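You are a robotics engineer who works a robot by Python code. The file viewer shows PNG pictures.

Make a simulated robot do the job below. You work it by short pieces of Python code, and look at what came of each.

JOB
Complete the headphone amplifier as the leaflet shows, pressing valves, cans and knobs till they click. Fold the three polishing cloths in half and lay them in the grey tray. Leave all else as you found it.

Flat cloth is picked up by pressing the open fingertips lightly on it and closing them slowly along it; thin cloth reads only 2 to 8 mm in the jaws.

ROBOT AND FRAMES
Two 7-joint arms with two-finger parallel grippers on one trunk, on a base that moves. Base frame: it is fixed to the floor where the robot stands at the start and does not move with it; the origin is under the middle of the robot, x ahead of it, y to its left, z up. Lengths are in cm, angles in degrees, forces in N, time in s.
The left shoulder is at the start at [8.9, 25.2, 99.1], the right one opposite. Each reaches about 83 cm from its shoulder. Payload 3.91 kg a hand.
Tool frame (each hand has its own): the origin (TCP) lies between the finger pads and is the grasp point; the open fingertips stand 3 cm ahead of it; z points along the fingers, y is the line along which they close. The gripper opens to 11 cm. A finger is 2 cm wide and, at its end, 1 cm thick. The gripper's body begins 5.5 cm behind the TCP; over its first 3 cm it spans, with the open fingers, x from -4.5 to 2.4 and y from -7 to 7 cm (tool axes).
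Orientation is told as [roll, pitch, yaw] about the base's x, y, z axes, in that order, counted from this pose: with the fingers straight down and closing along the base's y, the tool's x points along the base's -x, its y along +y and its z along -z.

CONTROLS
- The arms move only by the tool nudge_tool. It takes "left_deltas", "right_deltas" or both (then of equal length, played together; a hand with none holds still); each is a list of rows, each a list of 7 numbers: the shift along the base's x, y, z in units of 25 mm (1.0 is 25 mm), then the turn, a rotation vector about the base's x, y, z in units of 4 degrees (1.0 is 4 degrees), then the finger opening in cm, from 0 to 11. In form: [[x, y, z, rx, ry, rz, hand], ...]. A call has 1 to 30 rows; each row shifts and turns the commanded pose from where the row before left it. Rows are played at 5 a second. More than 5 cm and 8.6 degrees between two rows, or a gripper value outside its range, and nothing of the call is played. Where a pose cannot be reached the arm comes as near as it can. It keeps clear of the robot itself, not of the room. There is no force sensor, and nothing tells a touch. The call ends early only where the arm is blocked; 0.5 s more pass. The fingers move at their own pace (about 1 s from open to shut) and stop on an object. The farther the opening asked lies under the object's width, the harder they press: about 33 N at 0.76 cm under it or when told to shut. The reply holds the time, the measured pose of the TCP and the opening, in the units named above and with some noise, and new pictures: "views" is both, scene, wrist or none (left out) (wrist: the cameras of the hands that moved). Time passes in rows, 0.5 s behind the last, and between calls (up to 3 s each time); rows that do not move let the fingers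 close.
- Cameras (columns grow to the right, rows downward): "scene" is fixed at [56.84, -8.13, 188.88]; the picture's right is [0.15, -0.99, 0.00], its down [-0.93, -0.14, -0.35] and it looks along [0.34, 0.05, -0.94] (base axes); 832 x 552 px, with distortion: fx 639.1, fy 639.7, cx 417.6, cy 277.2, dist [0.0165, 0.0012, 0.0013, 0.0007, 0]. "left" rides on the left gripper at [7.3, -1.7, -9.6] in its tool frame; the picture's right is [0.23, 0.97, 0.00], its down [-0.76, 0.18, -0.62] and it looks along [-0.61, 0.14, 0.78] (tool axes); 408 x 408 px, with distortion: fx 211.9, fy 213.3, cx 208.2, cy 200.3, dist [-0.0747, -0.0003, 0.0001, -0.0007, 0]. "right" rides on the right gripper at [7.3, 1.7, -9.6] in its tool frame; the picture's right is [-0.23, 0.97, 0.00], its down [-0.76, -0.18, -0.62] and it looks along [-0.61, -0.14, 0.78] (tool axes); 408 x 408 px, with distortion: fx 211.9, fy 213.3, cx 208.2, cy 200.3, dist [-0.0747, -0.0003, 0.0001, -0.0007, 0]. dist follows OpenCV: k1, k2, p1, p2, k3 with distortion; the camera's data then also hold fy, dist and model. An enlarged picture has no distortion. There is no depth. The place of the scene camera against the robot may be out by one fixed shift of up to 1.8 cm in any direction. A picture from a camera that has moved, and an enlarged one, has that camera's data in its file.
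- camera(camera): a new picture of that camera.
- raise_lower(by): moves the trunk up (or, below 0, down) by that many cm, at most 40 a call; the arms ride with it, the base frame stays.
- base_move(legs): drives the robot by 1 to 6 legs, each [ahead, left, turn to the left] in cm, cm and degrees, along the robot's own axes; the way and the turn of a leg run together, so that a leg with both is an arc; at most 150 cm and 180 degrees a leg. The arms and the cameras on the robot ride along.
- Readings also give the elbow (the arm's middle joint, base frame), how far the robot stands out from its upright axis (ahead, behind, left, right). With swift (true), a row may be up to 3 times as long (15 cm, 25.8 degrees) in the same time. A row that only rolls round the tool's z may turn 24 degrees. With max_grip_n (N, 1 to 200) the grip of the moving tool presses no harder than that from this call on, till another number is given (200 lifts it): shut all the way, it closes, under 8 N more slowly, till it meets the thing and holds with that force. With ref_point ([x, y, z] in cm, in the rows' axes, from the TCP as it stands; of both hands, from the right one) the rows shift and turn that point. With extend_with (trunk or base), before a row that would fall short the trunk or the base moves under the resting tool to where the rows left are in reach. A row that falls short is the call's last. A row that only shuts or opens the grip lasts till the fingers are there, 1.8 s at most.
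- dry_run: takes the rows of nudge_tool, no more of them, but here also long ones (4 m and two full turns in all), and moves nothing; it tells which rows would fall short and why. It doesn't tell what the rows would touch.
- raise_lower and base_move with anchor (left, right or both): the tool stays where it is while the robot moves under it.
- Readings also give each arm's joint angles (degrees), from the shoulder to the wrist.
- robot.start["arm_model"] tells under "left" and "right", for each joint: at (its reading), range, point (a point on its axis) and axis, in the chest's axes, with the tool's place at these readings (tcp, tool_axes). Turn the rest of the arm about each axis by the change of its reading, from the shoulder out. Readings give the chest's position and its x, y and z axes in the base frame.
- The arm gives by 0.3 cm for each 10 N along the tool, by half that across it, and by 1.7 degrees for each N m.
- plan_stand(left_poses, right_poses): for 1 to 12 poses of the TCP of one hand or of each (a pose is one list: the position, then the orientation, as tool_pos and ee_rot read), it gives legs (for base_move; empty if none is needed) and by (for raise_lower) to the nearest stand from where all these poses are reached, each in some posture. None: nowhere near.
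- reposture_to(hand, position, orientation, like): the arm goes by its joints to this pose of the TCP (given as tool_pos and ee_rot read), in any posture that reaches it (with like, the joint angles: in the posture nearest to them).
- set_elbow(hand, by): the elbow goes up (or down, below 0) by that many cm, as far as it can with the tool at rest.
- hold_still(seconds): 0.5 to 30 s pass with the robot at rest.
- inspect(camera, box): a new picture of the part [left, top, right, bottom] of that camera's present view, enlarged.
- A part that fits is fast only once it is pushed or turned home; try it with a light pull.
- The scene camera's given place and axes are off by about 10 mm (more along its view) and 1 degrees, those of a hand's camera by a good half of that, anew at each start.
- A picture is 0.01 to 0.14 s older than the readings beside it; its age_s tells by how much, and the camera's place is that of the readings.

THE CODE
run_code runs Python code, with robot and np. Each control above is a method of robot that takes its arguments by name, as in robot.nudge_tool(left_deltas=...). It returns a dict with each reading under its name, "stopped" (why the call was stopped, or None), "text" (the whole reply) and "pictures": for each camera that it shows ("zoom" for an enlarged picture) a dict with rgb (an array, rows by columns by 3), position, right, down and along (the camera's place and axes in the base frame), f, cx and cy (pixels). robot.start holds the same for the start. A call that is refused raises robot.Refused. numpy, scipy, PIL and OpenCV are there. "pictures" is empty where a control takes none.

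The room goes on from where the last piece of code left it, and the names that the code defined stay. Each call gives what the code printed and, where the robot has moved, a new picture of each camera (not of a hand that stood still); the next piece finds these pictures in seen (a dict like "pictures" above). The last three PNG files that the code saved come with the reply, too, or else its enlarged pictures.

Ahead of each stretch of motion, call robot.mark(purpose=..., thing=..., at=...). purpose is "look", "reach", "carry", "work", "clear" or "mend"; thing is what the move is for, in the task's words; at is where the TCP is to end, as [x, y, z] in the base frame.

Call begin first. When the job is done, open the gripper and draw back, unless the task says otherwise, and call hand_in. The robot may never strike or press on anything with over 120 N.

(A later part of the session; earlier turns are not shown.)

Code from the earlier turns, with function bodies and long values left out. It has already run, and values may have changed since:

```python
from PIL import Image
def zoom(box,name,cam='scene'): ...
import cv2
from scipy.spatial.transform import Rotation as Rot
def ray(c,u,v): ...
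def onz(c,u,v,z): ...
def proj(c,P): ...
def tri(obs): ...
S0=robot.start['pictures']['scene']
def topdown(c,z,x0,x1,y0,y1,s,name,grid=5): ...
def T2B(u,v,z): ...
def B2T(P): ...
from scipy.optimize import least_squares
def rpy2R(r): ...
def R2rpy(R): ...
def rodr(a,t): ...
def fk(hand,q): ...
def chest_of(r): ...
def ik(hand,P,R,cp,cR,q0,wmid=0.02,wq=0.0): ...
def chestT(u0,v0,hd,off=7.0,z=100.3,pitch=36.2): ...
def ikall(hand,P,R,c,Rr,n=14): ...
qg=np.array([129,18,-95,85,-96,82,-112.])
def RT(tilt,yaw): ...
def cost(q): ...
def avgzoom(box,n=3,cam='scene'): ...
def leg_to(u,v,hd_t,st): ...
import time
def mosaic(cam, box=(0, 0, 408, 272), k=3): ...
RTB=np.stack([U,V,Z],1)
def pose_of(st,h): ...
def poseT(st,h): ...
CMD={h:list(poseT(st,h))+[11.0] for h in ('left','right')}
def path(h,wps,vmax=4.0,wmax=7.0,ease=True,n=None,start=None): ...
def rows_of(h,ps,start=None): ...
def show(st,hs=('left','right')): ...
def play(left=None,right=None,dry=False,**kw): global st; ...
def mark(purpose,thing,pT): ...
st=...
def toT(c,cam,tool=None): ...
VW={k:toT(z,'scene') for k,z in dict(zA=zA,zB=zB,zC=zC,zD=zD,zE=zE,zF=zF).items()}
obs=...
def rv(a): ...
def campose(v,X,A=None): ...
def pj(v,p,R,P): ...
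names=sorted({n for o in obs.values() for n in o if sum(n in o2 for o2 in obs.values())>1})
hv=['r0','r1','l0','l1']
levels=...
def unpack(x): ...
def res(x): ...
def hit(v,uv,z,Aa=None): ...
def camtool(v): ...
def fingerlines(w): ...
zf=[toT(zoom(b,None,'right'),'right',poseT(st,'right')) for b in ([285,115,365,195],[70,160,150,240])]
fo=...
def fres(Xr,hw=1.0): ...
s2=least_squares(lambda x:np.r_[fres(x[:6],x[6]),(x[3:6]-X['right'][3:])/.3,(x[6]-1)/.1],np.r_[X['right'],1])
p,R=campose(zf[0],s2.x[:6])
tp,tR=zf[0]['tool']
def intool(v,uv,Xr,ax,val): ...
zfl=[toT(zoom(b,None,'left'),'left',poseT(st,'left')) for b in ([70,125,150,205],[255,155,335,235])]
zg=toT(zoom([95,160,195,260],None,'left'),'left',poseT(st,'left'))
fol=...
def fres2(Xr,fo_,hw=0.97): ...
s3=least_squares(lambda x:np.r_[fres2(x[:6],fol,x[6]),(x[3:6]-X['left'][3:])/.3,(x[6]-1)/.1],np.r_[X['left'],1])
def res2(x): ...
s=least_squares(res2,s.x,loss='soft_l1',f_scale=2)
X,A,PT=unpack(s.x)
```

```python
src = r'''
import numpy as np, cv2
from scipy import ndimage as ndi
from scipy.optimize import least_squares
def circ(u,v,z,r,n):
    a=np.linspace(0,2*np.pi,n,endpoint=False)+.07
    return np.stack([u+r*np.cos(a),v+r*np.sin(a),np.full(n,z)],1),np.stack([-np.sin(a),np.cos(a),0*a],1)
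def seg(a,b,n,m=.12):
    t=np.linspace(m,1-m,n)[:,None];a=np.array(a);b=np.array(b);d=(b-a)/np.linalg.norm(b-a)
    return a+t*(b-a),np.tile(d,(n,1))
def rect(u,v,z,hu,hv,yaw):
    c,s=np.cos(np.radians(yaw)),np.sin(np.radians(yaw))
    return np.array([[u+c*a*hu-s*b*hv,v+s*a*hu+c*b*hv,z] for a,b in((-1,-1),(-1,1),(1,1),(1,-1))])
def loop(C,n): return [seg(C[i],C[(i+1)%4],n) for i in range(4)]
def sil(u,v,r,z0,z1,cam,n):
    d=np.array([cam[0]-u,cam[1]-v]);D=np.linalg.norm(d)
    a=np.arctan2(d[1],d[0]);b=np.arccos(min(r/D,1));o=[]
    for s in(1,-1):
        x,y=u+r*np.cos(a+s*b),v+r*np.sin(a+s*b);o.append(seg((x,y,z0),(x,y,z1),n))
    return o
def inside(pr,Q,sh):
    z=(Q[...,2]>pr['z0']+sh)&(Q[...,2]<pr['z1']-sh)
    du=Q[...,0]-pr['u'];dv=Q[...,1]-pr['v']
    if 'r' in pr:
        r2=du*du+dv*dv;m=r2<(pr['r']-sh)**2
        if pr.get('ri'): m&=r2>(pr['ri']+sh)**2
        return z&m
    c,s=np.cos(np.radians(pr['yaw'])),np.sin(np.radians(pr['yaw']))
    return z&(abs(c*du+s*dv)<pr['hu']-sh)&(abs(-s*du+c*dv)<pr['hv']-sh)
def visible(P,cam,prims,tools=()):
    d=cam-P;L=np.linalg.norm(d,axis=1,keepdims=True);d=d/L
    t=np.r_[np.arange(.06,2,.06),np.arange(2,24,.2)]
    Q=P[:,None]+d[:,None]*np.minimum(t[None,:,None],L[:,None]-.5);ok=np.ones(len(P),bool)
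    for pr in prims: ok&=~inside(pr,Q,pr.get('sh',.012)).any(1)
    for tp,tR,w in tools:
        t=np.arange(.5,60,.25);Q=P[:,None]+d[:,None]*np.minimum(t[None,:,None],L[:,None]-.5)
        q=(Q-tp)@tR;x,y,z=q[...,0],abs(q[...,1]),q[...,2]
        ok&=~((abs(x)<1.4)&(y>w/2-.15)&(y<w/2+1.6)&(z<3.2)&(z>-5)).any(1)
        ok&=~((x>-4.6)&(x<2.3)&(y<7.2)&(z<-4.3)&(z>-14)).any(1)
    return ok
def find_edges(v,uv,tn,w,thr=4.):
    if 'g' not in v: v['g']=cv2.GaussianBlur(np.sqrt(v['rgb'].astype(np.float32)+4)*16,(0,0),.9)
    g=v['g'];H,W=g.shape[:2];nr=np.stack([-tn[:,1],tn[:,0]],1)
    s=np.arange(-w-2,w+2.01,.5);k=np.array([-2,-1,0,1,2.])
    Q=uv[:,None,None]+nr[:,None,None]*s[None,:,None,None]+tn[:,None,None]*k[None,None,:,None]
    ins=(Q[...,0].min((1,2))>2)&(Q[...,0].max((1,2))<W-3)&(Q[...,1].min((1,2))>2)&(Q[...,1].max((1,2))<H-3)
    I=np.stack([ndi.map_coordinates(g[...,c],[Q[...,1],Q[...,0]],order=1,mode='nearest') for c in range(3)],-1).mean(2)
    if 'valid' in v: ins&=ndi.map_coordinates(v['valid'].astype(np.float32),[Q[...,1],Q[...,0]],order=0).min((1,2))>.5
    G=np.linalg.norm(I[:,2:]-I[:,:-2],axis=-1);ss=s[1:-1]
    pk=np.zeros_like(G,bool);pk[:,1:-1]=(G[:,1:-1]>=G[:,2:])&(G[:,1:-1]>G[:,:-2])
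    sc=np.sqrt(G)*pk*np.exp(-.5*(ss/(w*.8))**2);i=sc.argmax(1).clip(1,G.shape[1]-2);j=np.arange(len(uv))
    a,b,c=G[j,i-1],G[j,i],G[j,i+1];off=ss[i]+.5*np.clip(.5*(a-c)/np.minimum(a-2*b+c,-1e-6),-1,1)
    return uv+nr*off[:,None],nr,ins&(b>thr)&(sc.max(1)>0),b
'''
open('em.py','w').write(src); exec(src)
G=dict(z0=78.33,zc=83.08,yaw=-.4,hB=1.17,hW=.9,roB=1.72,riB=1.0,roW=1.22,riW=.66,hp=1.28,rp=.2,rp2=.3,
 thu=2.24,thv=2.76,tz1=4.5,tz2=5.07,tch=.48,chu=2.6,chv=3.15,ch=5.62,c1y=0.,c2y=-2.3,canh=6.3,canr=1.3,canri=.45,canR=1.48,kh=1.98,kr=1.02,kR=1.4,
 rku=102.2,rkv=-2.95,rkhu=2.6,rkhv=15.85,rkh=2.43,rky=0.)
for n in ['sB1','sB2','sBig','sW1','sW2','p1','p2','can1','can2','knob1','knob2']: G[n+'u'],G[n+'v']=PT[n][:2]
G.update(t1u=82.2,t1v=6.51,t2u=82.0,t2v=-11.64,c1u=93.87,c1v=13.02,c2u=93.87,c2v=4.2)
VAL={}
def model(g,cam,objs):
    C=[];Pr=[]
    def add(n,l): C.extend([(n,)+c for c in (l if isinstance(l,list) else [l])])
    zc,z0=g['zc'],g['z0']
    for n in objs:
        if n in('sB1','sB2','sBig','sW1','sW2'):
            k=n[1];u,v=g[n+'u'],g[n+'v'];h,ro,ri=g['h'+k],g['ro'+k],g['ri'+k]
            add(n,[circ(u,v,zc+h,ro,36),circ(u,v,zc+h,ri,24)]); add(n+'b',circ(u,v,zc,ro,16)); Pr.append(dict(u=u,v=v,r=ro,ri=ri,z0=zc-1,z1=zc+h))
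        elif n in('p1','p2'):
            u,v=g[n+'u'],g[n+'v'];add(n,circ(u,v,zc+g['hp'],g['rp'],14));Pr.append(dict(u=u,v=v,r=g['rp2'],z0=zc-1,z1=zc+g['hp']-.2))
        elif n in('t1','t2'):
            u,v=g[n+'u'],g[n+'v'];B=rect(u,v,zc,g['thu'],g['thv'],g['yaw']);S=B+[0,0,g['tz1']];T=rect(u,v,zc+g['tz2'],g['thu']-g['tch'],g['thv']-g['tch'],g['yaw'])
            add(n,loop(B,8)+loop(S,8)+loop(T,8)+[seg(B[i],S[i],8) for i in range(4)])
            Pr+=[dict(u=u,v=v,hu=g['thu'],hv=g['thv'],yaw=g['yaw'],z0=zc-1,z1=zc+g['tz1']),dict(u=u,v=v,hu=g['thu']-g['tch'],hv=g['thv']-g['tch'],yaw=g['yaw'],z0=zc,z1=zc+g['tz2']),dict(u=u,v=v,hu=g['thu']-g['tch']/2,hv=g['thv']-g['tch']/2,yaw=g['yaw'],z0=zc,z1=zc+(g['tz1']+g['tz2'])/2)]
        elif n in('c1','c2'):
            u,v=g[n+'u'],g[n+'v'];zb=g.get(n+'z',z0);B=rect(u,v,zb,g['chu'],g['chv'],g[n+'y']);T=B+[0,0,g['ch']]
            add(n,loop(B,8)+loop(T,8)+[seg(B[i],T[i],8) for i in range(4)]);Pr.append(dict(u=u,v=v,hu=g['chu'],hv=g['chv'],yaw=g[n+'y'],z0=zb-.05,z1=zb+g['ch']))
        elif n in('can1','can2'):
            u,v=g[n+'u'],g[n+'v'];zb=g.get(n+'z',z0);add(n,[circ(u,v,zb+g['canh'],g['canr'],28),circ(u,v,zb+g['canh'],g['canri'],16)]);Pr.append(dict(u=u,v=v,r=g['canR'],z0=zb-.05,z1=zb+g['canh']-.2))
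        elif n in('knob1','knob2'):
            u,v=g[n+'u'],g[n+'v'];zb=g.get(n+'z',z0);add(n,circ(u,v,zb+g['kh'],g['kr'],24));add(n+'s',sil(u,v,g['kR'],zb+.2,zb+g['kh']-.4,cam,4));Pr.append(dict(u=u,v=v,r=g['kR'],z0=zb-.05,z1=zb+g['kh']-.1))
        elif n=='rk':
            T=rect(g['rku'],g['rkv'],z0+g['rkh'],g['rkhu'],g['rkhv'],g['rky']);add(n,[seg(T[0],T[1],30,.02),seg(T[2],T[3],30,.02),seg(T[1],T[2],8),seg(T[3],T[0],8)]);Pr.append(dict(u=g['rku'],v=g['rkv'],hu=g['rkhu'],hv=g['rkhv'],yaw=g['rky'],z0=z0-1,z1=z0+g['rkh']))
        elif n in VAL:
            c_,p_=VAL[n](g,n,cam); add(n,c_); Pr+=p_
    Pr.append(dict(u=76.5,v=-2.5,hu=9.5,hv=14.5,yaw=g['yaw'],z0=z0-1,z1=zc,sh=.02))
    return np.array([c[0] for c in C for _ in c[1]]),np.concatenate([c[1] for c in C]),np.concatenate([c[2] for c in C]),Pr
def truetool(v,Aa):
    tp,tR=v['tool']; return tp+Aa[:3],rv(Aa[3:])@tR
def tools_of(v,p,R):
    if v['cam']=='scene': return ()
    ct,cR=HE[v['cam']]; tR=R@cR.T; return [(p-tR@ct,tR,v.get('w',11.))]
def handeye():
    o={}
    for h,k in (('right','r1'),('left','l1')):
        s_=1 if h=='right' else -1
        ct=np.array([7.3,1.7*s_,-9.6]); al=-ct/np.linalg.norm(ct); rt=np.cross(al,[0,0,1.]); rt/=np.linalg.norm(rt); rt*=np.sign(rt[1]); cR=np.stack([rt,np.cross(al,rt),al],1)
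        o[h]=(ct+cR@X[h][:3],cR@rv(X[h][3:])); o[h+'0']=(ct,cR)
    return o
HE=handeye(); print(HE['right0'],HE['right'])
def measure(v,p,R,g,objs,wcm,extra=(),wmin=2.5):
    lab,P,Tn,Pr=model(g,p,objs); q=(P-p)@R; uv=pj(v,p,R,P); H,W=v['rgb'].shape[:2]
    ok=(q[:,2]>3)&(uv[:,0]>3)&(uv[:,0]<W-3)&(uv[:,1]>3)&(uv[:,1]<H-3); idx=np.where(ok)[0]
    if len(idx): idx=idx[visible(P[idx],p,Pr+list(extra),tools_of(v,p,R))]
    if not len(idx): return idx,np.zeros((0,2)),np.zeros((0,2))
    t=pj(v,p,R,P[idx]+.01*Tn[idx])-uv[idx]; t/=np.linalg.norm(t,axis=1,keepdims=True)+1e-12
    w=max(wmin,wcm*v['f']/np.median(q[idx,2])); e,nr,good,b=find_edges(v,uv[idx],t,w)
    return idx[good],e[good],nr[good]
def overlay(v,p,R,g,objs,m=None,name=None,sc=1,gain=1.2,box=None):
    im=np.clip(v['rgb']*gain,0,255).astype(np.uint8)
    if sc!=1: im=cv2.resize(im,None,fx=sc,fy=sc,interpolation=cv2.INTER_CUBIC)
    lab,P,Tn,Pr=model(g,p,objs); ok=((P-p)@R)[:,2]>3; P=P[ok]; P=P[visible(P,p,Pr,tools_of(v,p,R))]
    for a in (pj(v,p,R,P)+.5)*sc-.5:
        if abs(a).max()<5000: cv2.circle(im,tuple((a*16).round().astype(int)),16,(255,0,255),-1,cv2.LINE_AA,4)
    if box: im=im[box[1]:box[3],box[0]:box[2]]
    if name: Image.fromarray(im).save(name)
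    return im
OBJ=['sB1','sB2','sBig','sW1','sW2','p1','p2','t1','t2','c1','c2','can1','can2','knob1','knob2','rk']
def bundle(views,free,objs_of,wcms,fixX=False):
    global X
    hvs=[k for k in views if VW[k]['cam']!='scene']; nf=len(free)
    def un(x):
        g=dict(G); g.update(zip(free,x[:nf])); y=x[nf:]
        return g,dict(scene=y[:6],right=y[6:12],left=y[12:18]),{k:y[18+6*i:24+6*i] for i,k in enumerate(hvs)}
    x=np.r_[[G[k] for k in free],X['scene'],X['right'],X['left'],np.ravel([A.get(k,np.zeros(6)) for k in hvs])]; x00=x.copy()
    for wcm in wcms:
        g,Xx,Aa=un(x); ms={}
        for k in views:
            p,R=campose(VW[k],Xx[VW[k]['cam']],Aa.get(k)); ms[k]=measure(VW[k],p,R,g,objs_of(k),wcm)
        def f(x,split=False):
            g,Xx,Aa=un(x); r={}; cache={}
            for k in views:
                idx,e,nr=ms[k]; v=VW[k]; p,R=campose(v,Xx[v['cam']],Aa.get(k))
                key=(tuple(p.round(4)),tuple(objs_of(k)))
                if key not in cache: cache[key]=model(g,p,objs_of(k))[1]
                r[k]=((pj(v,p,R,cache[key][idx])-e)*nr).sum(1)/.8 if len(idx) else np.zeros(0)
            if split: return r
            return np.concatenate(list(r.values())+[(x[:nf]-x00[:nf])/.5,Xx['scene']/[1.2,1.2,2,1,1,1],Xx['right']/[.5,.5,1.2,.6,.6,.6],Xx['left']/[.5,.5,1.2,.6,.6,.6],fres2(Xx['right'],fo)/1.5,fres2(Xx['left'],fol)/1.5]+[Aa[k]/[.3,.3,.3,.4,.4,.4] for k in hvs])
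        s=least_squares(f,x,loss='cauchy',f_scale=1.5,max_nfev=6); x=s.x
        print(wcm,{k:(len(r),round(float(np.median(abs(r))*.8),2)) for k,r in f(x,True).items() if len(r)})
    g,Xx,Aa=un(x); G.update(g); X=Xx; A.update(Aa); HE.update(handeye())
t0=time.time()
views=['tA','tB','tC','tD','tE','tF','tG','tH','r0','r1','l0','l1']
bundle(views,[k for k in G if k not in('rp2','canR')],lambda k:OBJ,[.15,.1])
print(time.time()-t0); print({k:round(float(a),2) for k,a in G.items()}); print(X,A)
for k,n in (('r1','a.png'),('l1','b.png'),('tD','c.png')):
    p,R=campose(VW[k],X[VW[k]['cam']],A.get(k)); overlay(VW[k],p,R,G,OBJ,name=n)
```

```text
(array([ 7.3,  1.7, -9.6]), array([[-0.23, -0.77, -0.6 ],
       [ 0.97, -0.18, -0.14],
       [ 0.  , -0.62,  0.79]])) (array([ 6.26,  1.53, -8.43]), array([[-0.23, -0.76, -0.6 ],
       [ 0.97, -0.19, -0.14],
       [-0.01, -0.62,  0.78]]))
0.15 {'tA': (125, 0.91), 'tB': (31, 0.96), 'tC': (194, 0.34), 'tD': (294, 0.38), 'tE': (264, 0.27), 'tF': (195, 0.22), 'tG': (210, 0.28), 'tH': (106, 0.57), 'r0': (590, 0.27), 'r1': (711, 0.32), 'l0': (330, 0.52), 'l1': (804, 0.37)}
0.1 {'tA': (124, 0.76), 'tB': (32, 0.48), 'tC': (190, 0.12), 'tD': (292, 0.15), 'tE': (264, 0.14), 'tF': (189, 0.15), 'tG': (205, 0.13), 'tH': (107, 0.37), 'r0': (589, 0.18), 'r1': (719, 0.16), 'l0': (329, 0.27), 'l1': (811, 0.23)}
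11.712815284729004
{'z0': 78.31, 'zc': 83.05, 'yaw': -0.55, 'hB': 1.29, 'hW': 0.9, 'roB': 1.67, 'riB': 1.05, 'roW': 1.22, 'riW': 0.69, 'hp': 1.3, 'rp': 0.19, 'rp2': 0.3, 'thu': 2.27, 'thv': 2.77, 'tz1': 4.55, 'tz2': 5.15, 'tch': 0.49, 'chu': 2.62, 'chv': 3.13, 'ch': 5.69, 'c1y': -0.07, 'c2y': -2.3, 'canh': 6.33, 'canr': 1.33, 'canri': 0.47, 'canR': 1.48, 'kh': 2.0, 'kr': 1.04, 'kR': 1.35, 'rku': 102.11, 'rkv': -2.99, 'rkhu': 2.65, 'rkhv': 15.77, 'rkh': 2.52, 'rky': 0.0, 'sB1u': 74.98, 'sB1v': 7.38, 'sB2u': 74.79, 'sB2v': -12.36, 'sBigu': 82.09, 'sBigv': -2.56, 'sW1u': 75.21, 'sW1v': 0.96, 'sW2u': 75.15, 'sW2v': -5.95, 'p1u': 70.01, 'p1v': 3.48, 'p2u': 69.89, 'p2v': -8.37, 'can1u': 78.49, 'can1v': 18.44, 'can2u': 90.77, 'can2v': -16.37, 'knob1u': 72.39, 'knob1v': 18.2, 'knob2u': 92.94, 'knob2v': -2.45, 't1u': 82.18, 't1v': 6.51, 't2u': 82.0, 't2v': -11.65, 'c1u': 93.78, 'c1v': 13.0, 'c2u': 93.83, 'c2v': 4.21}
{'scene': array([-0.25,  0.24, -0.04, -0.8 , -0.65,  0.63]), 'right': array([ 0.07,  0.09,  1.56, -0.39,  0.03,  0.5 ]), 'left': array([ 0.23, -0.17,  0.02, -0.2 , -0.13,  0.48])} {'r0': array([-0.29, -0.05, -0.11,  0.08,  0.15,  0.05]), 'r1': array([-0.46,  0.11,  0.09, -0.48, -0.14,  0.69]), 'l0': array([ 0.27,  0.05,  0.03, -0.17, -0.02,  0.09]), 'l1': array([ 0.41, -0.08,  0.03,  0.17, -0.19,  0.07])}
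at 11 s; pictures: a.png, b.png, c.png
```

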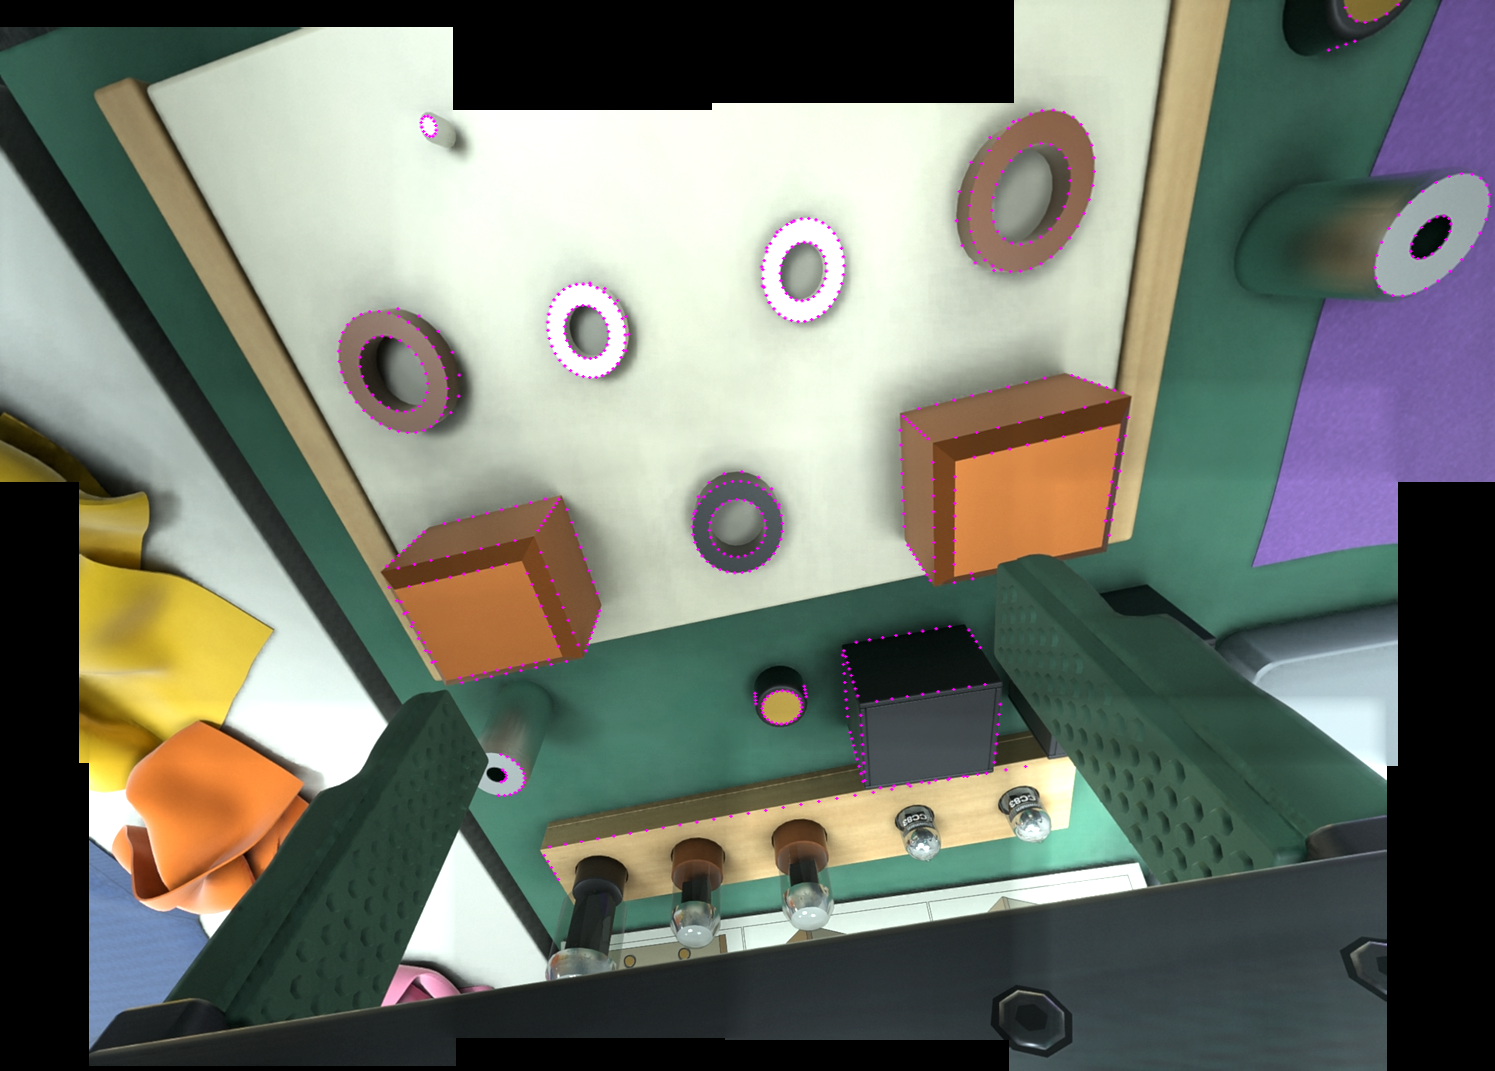

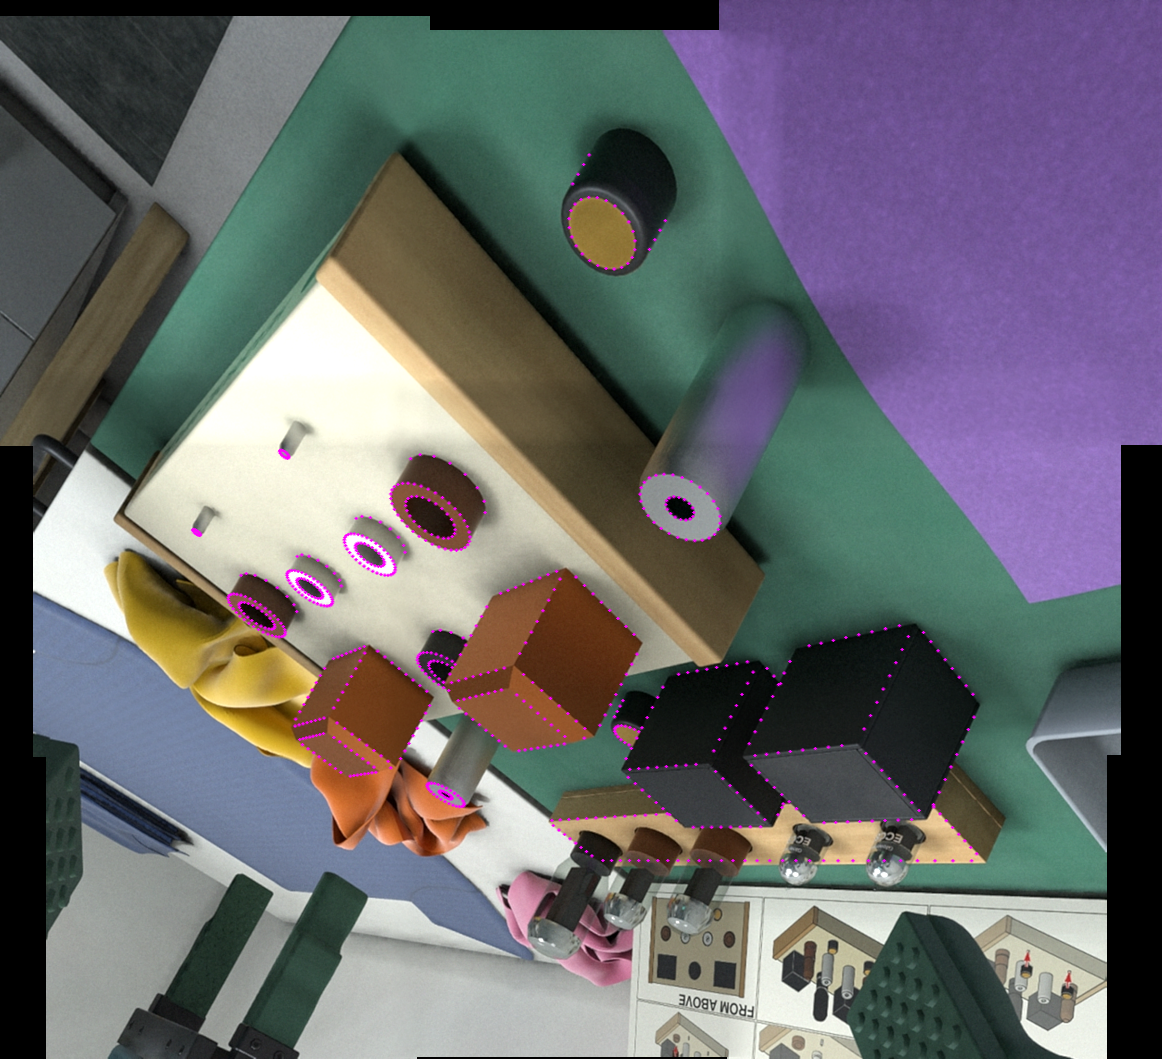

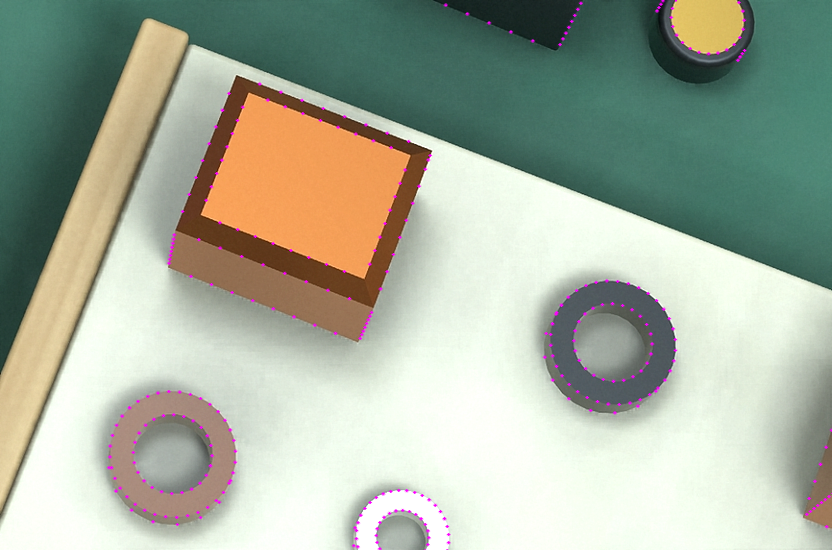

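```python
VW['l1v']=toT(mosaic('left',(208,150,300,200),k=8),'left',poseT(st,'left')); A['l1v']=A['l1']
VW['r1v']=toT(mosaic('right',(145,200,330,275),k=7),'right',poseT(st,'right')); A['r1v']=A['r1']
Image.fromarray(np.clip(VW['l1v']['rgb']*1.3,0,255).astype(np.uint8)).save('a.png');Image.fromarray(np.clip(VW['r1v']['rgb']*1.3,0,255).astype(np.uint8)).save('b.png')
```

```text
at 11 s; pictures: a.png, b.png
```

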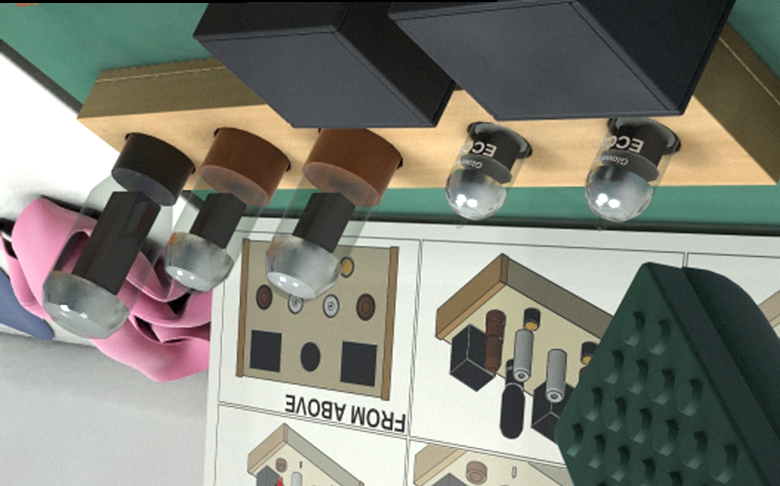

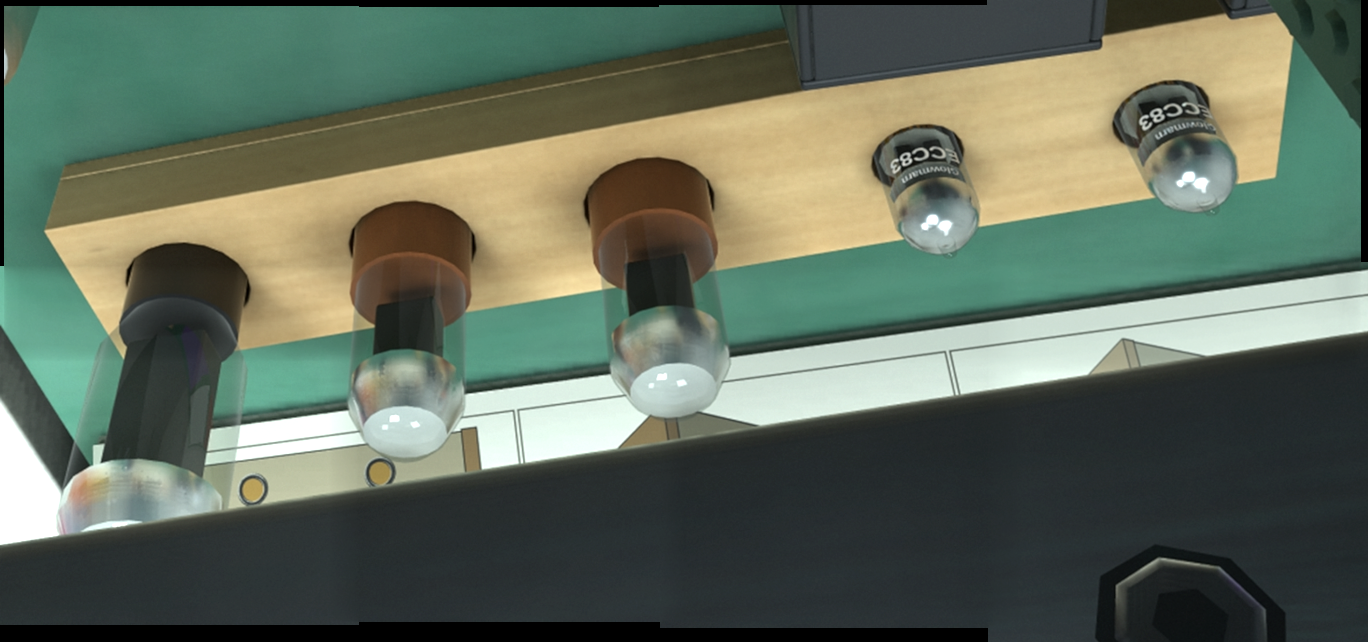

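```python
def cpose(k): return campose(VW[k],X[VW[k]['cam']],A.get(k))
def rayv(k,uv):
    v=VW[k];p,R=cpose(k); d=R@[(uv[0]-v['cx'])/v['f'],(uv[1]-v['cy'])/v['f'],1]; return p,d/np.linalg.norm(d)
def triv(**o):
    A_=np.zeros((3,3));b=np.zeros(3);rs=[rayv(k,uv) for k,uv in o.items()]
    for p,d in rs: Mx=np.eye(3)-np.outer(d,d);A_+=Mx;b+=Mx@p
    P=np.linalg.solve(A_,b); return P,np.array([np.linalg.norm(np.cross(P-p,d)) for p,d in rs])
def hitv(k,uv,z): p,d=rayv(k,uv); return p+d*(z-p[2])/d[2]
print('big top',triv(l1v=(82,318),tB=(678,253)),'base',triv(r1v=(180,328),tB=(596,336),l1v=(146,186)))
print('bv2 top',triv(l1v=(192,276),r1v=(402,432),tB=(408,206)),'base',triv(r1v=(410,290),tB=(363,260)))
print('bv1 top',triv(l1v=(295,281),r1v=(672,390),tB=(169,125)),'base',triv(r1v=(655,248),tB=(133,183)))
print('sv2 pip',triv(l1v=(461,226),r1v=(952,255),tA=(615,167)),'hole',hitv('tA',(599,207),80.83))
print('sv1 pip',triv(l1v=(602,229),r1v=(1213,212),tA=(419,103)),'hole',hitv('tA',(408,145),80.83))
def wid(k,a,b,P): p,d=rayv(k,a);p,e=rayv(k,b); return np.linalg.norm(np.cross(P-p,d))+np.linalg.norm(np.cross(P-p,e))
print('big glass',wid('tB',(585,262),(746,268),np.array([102.3,-15.9,89])),'brown glass',wid('tB',(341,220),(453,220),np.array([102.2,-9.5,87])),'base',wid('r1v',(352,270),(471,270),np.array([102.2,-9.5,82.3])),'small',wid('tA',(379,120),(450,120),np.array([102.1,10,83])),'hole',wid('tA',(369,145),(446,145),np.array([102.1,10,80.83])),'can',wid('tC',(250,175),(367,175),np.array([78.49,18.44,83])))
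```

```text
big top (array([102.74, -15.83,  88.96]), array([0.08, 0.08])) base (array([102.59, -15.8 ,  82.4 ]), array([0.07, 0.01, 0.08]))
bv2 top (array([102.53,  -9.48,  86.68]), array([0.07, 0.07, 0.09])) base (array([102.39,  -9.4 ,  82.42]), array([0.01, 0.01]))
bv1 top (array([102.39,  -3.01,  86.67]), array([0.04, 0.06, 0.03])) base (array([102.29,  -2.96,  82.38]), array([0.01, 0.01]))
sv2 pip (array([102.17,   3.97,  84.18]), array([0.06, 0.  , 0.07])) hole [102.18   3.93  80.83]
sv1 pip (array([102.03,   9.87,  84.19]), array([0.09, 0.01, 0.09])) hole [102.     9.83  80.83]
big glass 3.8491633820303743 brown glass 2.8490830136414296 base 3.1622427628965166 small 2.1072895585264826 hole 2.2895020877058494 can 3.0468068997540234
at 11 s; pictures: none, as the robot has not moved
```

```python
G.update(bigu=102.62,bigv=-15.8,bv2u=102.42,bv2v=-9.43,bv1u=102.3,bv1v=-2.97,sv2u=102.17,sv2v=3.95,sv1u=102.02,sv1v=9.85)
c,Rr=chest_of(st); c=RTB.T@c; Rr=RTB.T@Rr
for t in (6,10,14):
    print('tilt',t)
    for n,P in dict(big=(103,-15.8,85.8),bigup=(103,-15.8,98),sv1=(102.4,9.85,84.3),sv1up=(102.4,9.85,93),sW2=(75.5,-6,88),sW2up=(75.5,-6,96),sB2=(75.2,-12.4,89.5),sB2up=(75.2,-12.4,98),p1=(70.4,3.5,86),p2=(70.3,-8.4,86),p2up=(70.3,-8.4,94)).items():
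        q,e,mg,el=ik('right',P,RT(t,0),c,Rr,qg); print('  ',n,q.round(),round(e,2),mg.min().round())
```

```text
tilt 6
   big [ 133.   34.  -91.   62.  -89.   89. -151.] 0.0 21.0
   bigup [ 144.   28.  -92.   51.  -84.  100. -157.] 0.0 15.0
   sv1 [ 132.    2.  -93.   47.  -88.   87. -135.] 0.0 25.0
   sv1up [ 140.   -2.  -92.   39.  -84.   94. -139.] 0.0 21.0
   sW2 [137.  51. -86. 132. -82.  94. -98.] 0.0 12.0
   sW2up [ 145.   49.  -80.  126.  -71.  101. -100.] 0.0 14.0
   sB2 [ 135.   63.  -81.  133.  -81.   98. -109.] 0.0 11.0
   sB2up [ 145.   59.  -76.  126.  -69.  106. -109.] 0.0 9.0
   p1 [138.  32. -89. 135. -83.  89. -76.] 0.0 9.0
   p2 [134.  58. -84. 144. -84.  94. -94.] 0.0 0.0
   p2up [142.  56. -76. 138. -69. 101. -95.] 0.0 6.0
tilt 10
   big [ 132.   36.  -90.   67.  -92.   86. -149.] 0.0 23.0
   bigup [ 144.   31.  -90.   58.  -87.   97. -153.] 0.0 18.0
   sv1 [ 132.    4.  -93.   53.  -92.   85. -130.] 0.0 27.0
   sv1up [ 140.    2.  -91.   47.  -87.   91. -134.] 0.0 24.0
   sW2 [137.  51. -85. 135. -86.  94. -96.] 0.0 9.0
   sW2up [145.  49. -79. 129. -74. 100. -99.] 0.0 15.0
   sB2 [ 135.   64.  -79.  136.  -84.   97. -108.] 0.0 8.0
   sB2up [ 145.   60.  -75.  128.  -72.  105. -109.] 0.0 10.0
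   p1 [139.  32. -89. 138. -87.  90. -74.] 0.0 6.0
   p2 [137.  58. -88. 144. -86.  92. -94.] 0.99 0.0
   p2up [142.  57. -75. 140. -72. 100. -94.] 0.0 4.0
tilt 14
   big [ 131.   39.  -89.   72.  -96.   83. -146.] 0.0 26.0
   bigup [ 143.   34.  -88.   63.  -90.   94. -151.] 0.0 21.0
   sv1 [ 132.    7.  -93.   59.  -95.   82. -127.] 0.0 30.0
   sv1up [ 139.    4.  -91.   54.  -90.   89. -131.] 0.0 26.0
   sW2 [137.  52. -85. 137. -90.  93. -95.] 0.0 7.0
   sW2up [145.  50. -78. 131. -77. 100. -97.] 0.0 13.0
   sB2 [ 134.   65.  -78.  138.  -87.   96. -106.] 0.0 6.0
   sB2up [ 144.   61.  -73.  131.  -75.  104. -108.] 0.0 11.0
   p1 [140.  31. -90. 140. -91.  90. -71.] 0.0 4.0
   p2 [141.  58. -92. 144. -88.  90. -93.] 2.09 0.0
   p2up [142.  57. -74. 143. -75. 100. -93.] 0.0 1.0
at 11 s; pictures: none, as the robot has not moved
```

```python
NV=[0]
def snap(cam,box=(20,0,400,250),k=3,key=None):
    v=toT(mosaic(cam,box,k),cam,poseT(st,cam)); v['w']=st[cam+'_gripper_width']
    if key is None: NV[0]+=1; key='%s%d'%(cam[0],NV[0]+10)
    VW[key]=v; v['key']=key; return v
def pnp(v,objs,A0,wcms=(.35,.15,.07,.05),extra=(),prior=(.3,.3,.3,.5,.5,.5),verbose=True):
    a=np.array(A0,float); Xc=X[v['cam']]
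    for wcm in wcms:
        p,R=campose(v,Xc,a); idx,e,nr=measure(v,p,R,G,objs,wcm,extra)
        lab,P,_,_=model(G,p,objs); P=P[idx]
        def f(a):
            p,R=campose(v,Xc,a); return np.r_[((pj(v,p,R,P)-e)*nr).sum(1)/.7,(a-A0)/prior]
        s=least_squares(f,a,loss='cauchy',f_scale=1.5 if wcm<.2 else 3); a=s.x
    r=abs(s.fun[:-6])*.7; A[v['key']]=a
    cov=np.linalg.inv(s.jac.T@s.jac)
    if verbose: print(v['key'],'A',a,'n',len(r),'med %.2f'%np.median(r),'inl %.2f'%np.mean(r<1),'sd',np.sqrt(np.diag(cov)).round(3)*10,{str(n):int((lab[idx][r<1]==n).sum()) for n in np.unique(lab[idx])})
    return a
def tool_true(v):
    p,R=cpose(v['key']); ct,cR=HE[v['cam']]; tR=R@cR.T; return p-tR@ct,tR
def corr(v):
    """true-minus-commanded offset of the tool at this view"""
    p,R=tool_true(v); c=CMD[v['cam']]; return p-c[0],R@c[1].T
def cmd_for(P,R,E): return np.array(P,float)-E[0],E[1].T@R
for k in VW: VW[k]['key']=k
E=corr(VW['r1']); print(E[0],np.degrees(Rot.from_matrix(E[1]).as_rotvec()))
P,R=cmd_for([G['c2u'],G['c2v'],89.5],RT(0,G['c2y']),E)
mark('reach','transformer cover',[G['c2u'],G['c2v'],84.6])
play(right=path('right',[(P+[-2,-1,4],R,8.0),(P,R,7.6)]))
v=snap('right'); a=pnp(v,OBJ,A['r1']); tp,tR=tool_true(v); print(tp,R2rpy(tR))
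overlay(v,*cpose(v['key']),G,OBJ,name='a.png')
```

```text
[-0.33  0.09  0.1 ] [-0.68 -0.71  0.35]
right T [94.24  4.15 89.43] [ 0.6  0.8 -2.6] w 7.59 dcmd [0.08 0.03 0.03] [-0.05  0.07  0.05] q [ 140.   19.  -95.   76.  -77.   92. -121.]
t 12.8 stopped None chest [ 41.78  13.16 100.33]
r11 A [-0.7   0.14  0.3  -0.02 -0.11  0.78] n 117 med 0.34 inl 0.80 sd [0.1  0.11 0.06 0.46 0.67 0.14] {'c1': 30, 'c2': 1, 'knob2': 24, 'knob2s': 6, 'rk': 9, 'sBig': 20, 'sBigb': 4}
[93.58  4.26 89.72] [ 0.45  0.32 -1.92]
at 13 s; pictures: scene, right, a.png
```

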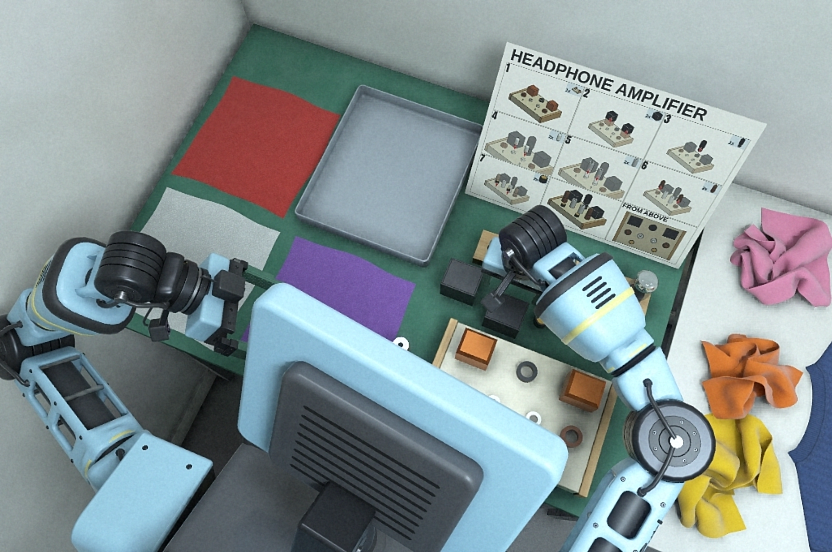

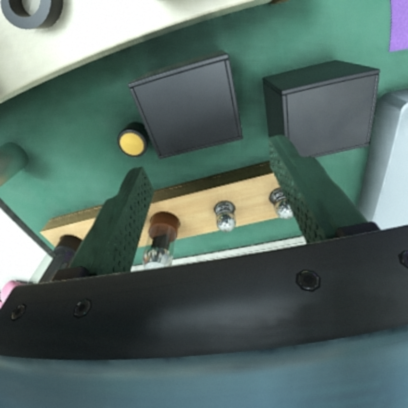

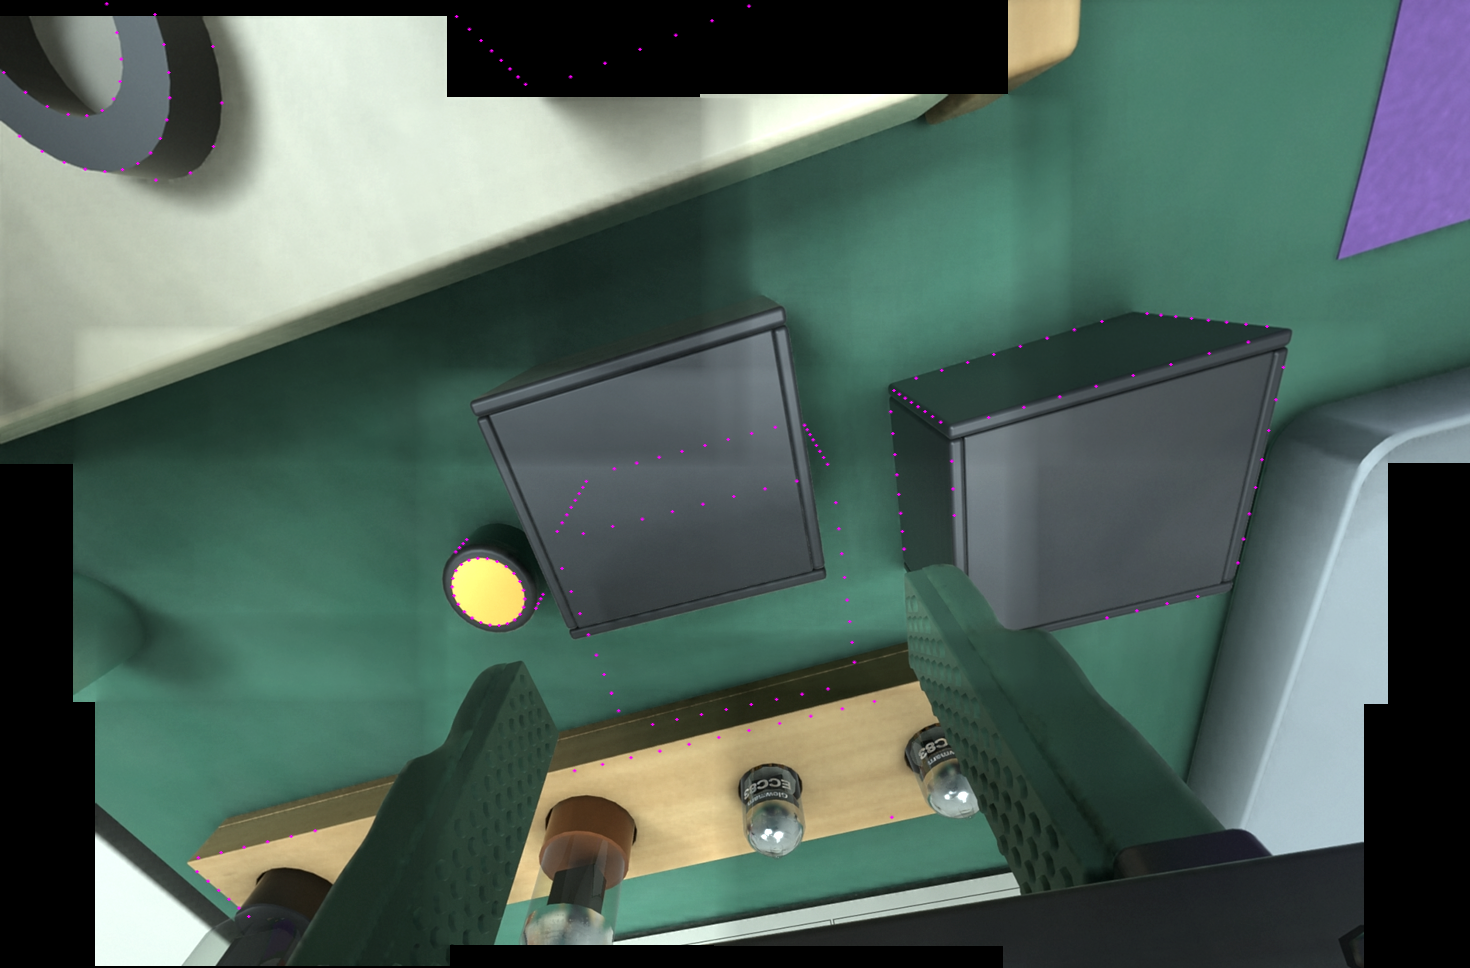

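```python
def fit_obj(views,obj,free,objs,wcms=(.3,.12,.06),extra=()):
    for wcm in wcms:
        ms=[]
        for k in views:
            p,R=cpose(k); idx,e,nr=measure(VW[k],p,R,G,objs,wcm,extra); lab=model(G,p,objs)[0][idx]
            m=np.array([l in(obj,obj+'s',obj+'b') for l in lab],bool); ms.append((k,p,R,idx[m],e[m],nr[m]))
        x0=np.array([G[k] for k in free])
        def f(x):
            g=dict(G); g.update(zip(free,x))
            return np.concatenate([((pj(VW[k],p,R,model(g,p,objs)[1][idx])-e)*nr).sum(1)/.7 for k,p,R,idx,e,nr in ms if len(idx)]+[(x-x0)/1.])
        s=least_squares(f,x0,loss='cauchy',f_scale=2); G.update(zip(free,s.x))
    r=abs(s.fun[:-len(free)])*.7; print(obj,dict(zip(free,s.x.round(3))),'n',[len(m[3]) for m in ms],'med %.2f'%np.median(r),'inl %.2f'%np.mean(r<1))
C=np.array([hitv('r11',uv,G['z0']+G['ch']) for uv in [(472,404),(785,308),(827,576),(572,638)]]);print(C,np.linalg.norm(C-np.roll(C,1,0),axis=1))
G['c2u'],G['c2v']=C.mean(0)[:2]; d=C[1]-C[0]+C[2]-C[3]; G['c2y']=np.degrees(np.arctan2(-d[0],d[1]))
vl=snap('left',(130,30,310,200),k=5); pnp(vl,OBJ,A['l1'])
fit_obj(['r11',vl['key']],'c2',['c2u','c2v','c2y'],OBJ)
a=pnp(v,OBJ,A['r11']); tp,tR=tool_true(v); print(tp,R2rpy(tR))
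overlay(v,*cpose(v['key']),G,OBJ,name='a.png'); overlay(vl,*cpose(vl['key']),G,OBJ,name='b.png')
sc=robot.camera(camera='scene')['pictures']['scene']
Image.fromarray(np.clip(abs(sc['rgb'].astype(int)-S0['rgb'])*2,0,255).astype(np.uint8)).save('c.png')
```

```text
[[88.21  0.84 84.01]
 [88.34  7.07 84.01]
 [93.54  6.97 84.01]
 [93.41  0.69 84.01]] [5.2  6.23 5.2  6.29]
l12 A [ 0.39 -0.1   0.01  0.15 -0.2   0.07] n 769 med 0.21 inl 0.93 sd [0.1  0.09 0.11 0.12 0.15 0.12] {'c1': 57, 'c2': 39, 'can1': 40, 'can2': 43, 'knob1': 24, 'knob1s': 7, 'p1': 12, 'p2': 11, 'rk': 29, 'sB1': 58, 'sB1b': 8, 'sB2': 56, 'sB2b': 8, 'sBig': 30, 'sBigb': 4, 'sW1': 60, 'sW1b': 4, 'sW2': 60, 'sW2b': 5, 't1': 80, 't2': 83}
c2 {'c2u': np.float64(90.875), 'c2v': np.float64(3.857), 'c2y': np.float64(-1.102)} n [47, 43] med 0.60 inl 0.73
r11 A [-0.71  0.13  0.3   0.   -0.19  0.79] n 164 med 0.46 inl 0.75 sd [0.08 0.08 0.05 0.37 0.52 0.14] {'c1': 32, 'c2': 31, 'knob2': 24, 'knob2s': 6, 'rk': 8, 'sBig': 18, 'sBigb': 4}
[93.57  4.25 89.72] [ 0.48  0.24 -1.91]
at 13 s; pictures: a.png, b.png, c.png
```

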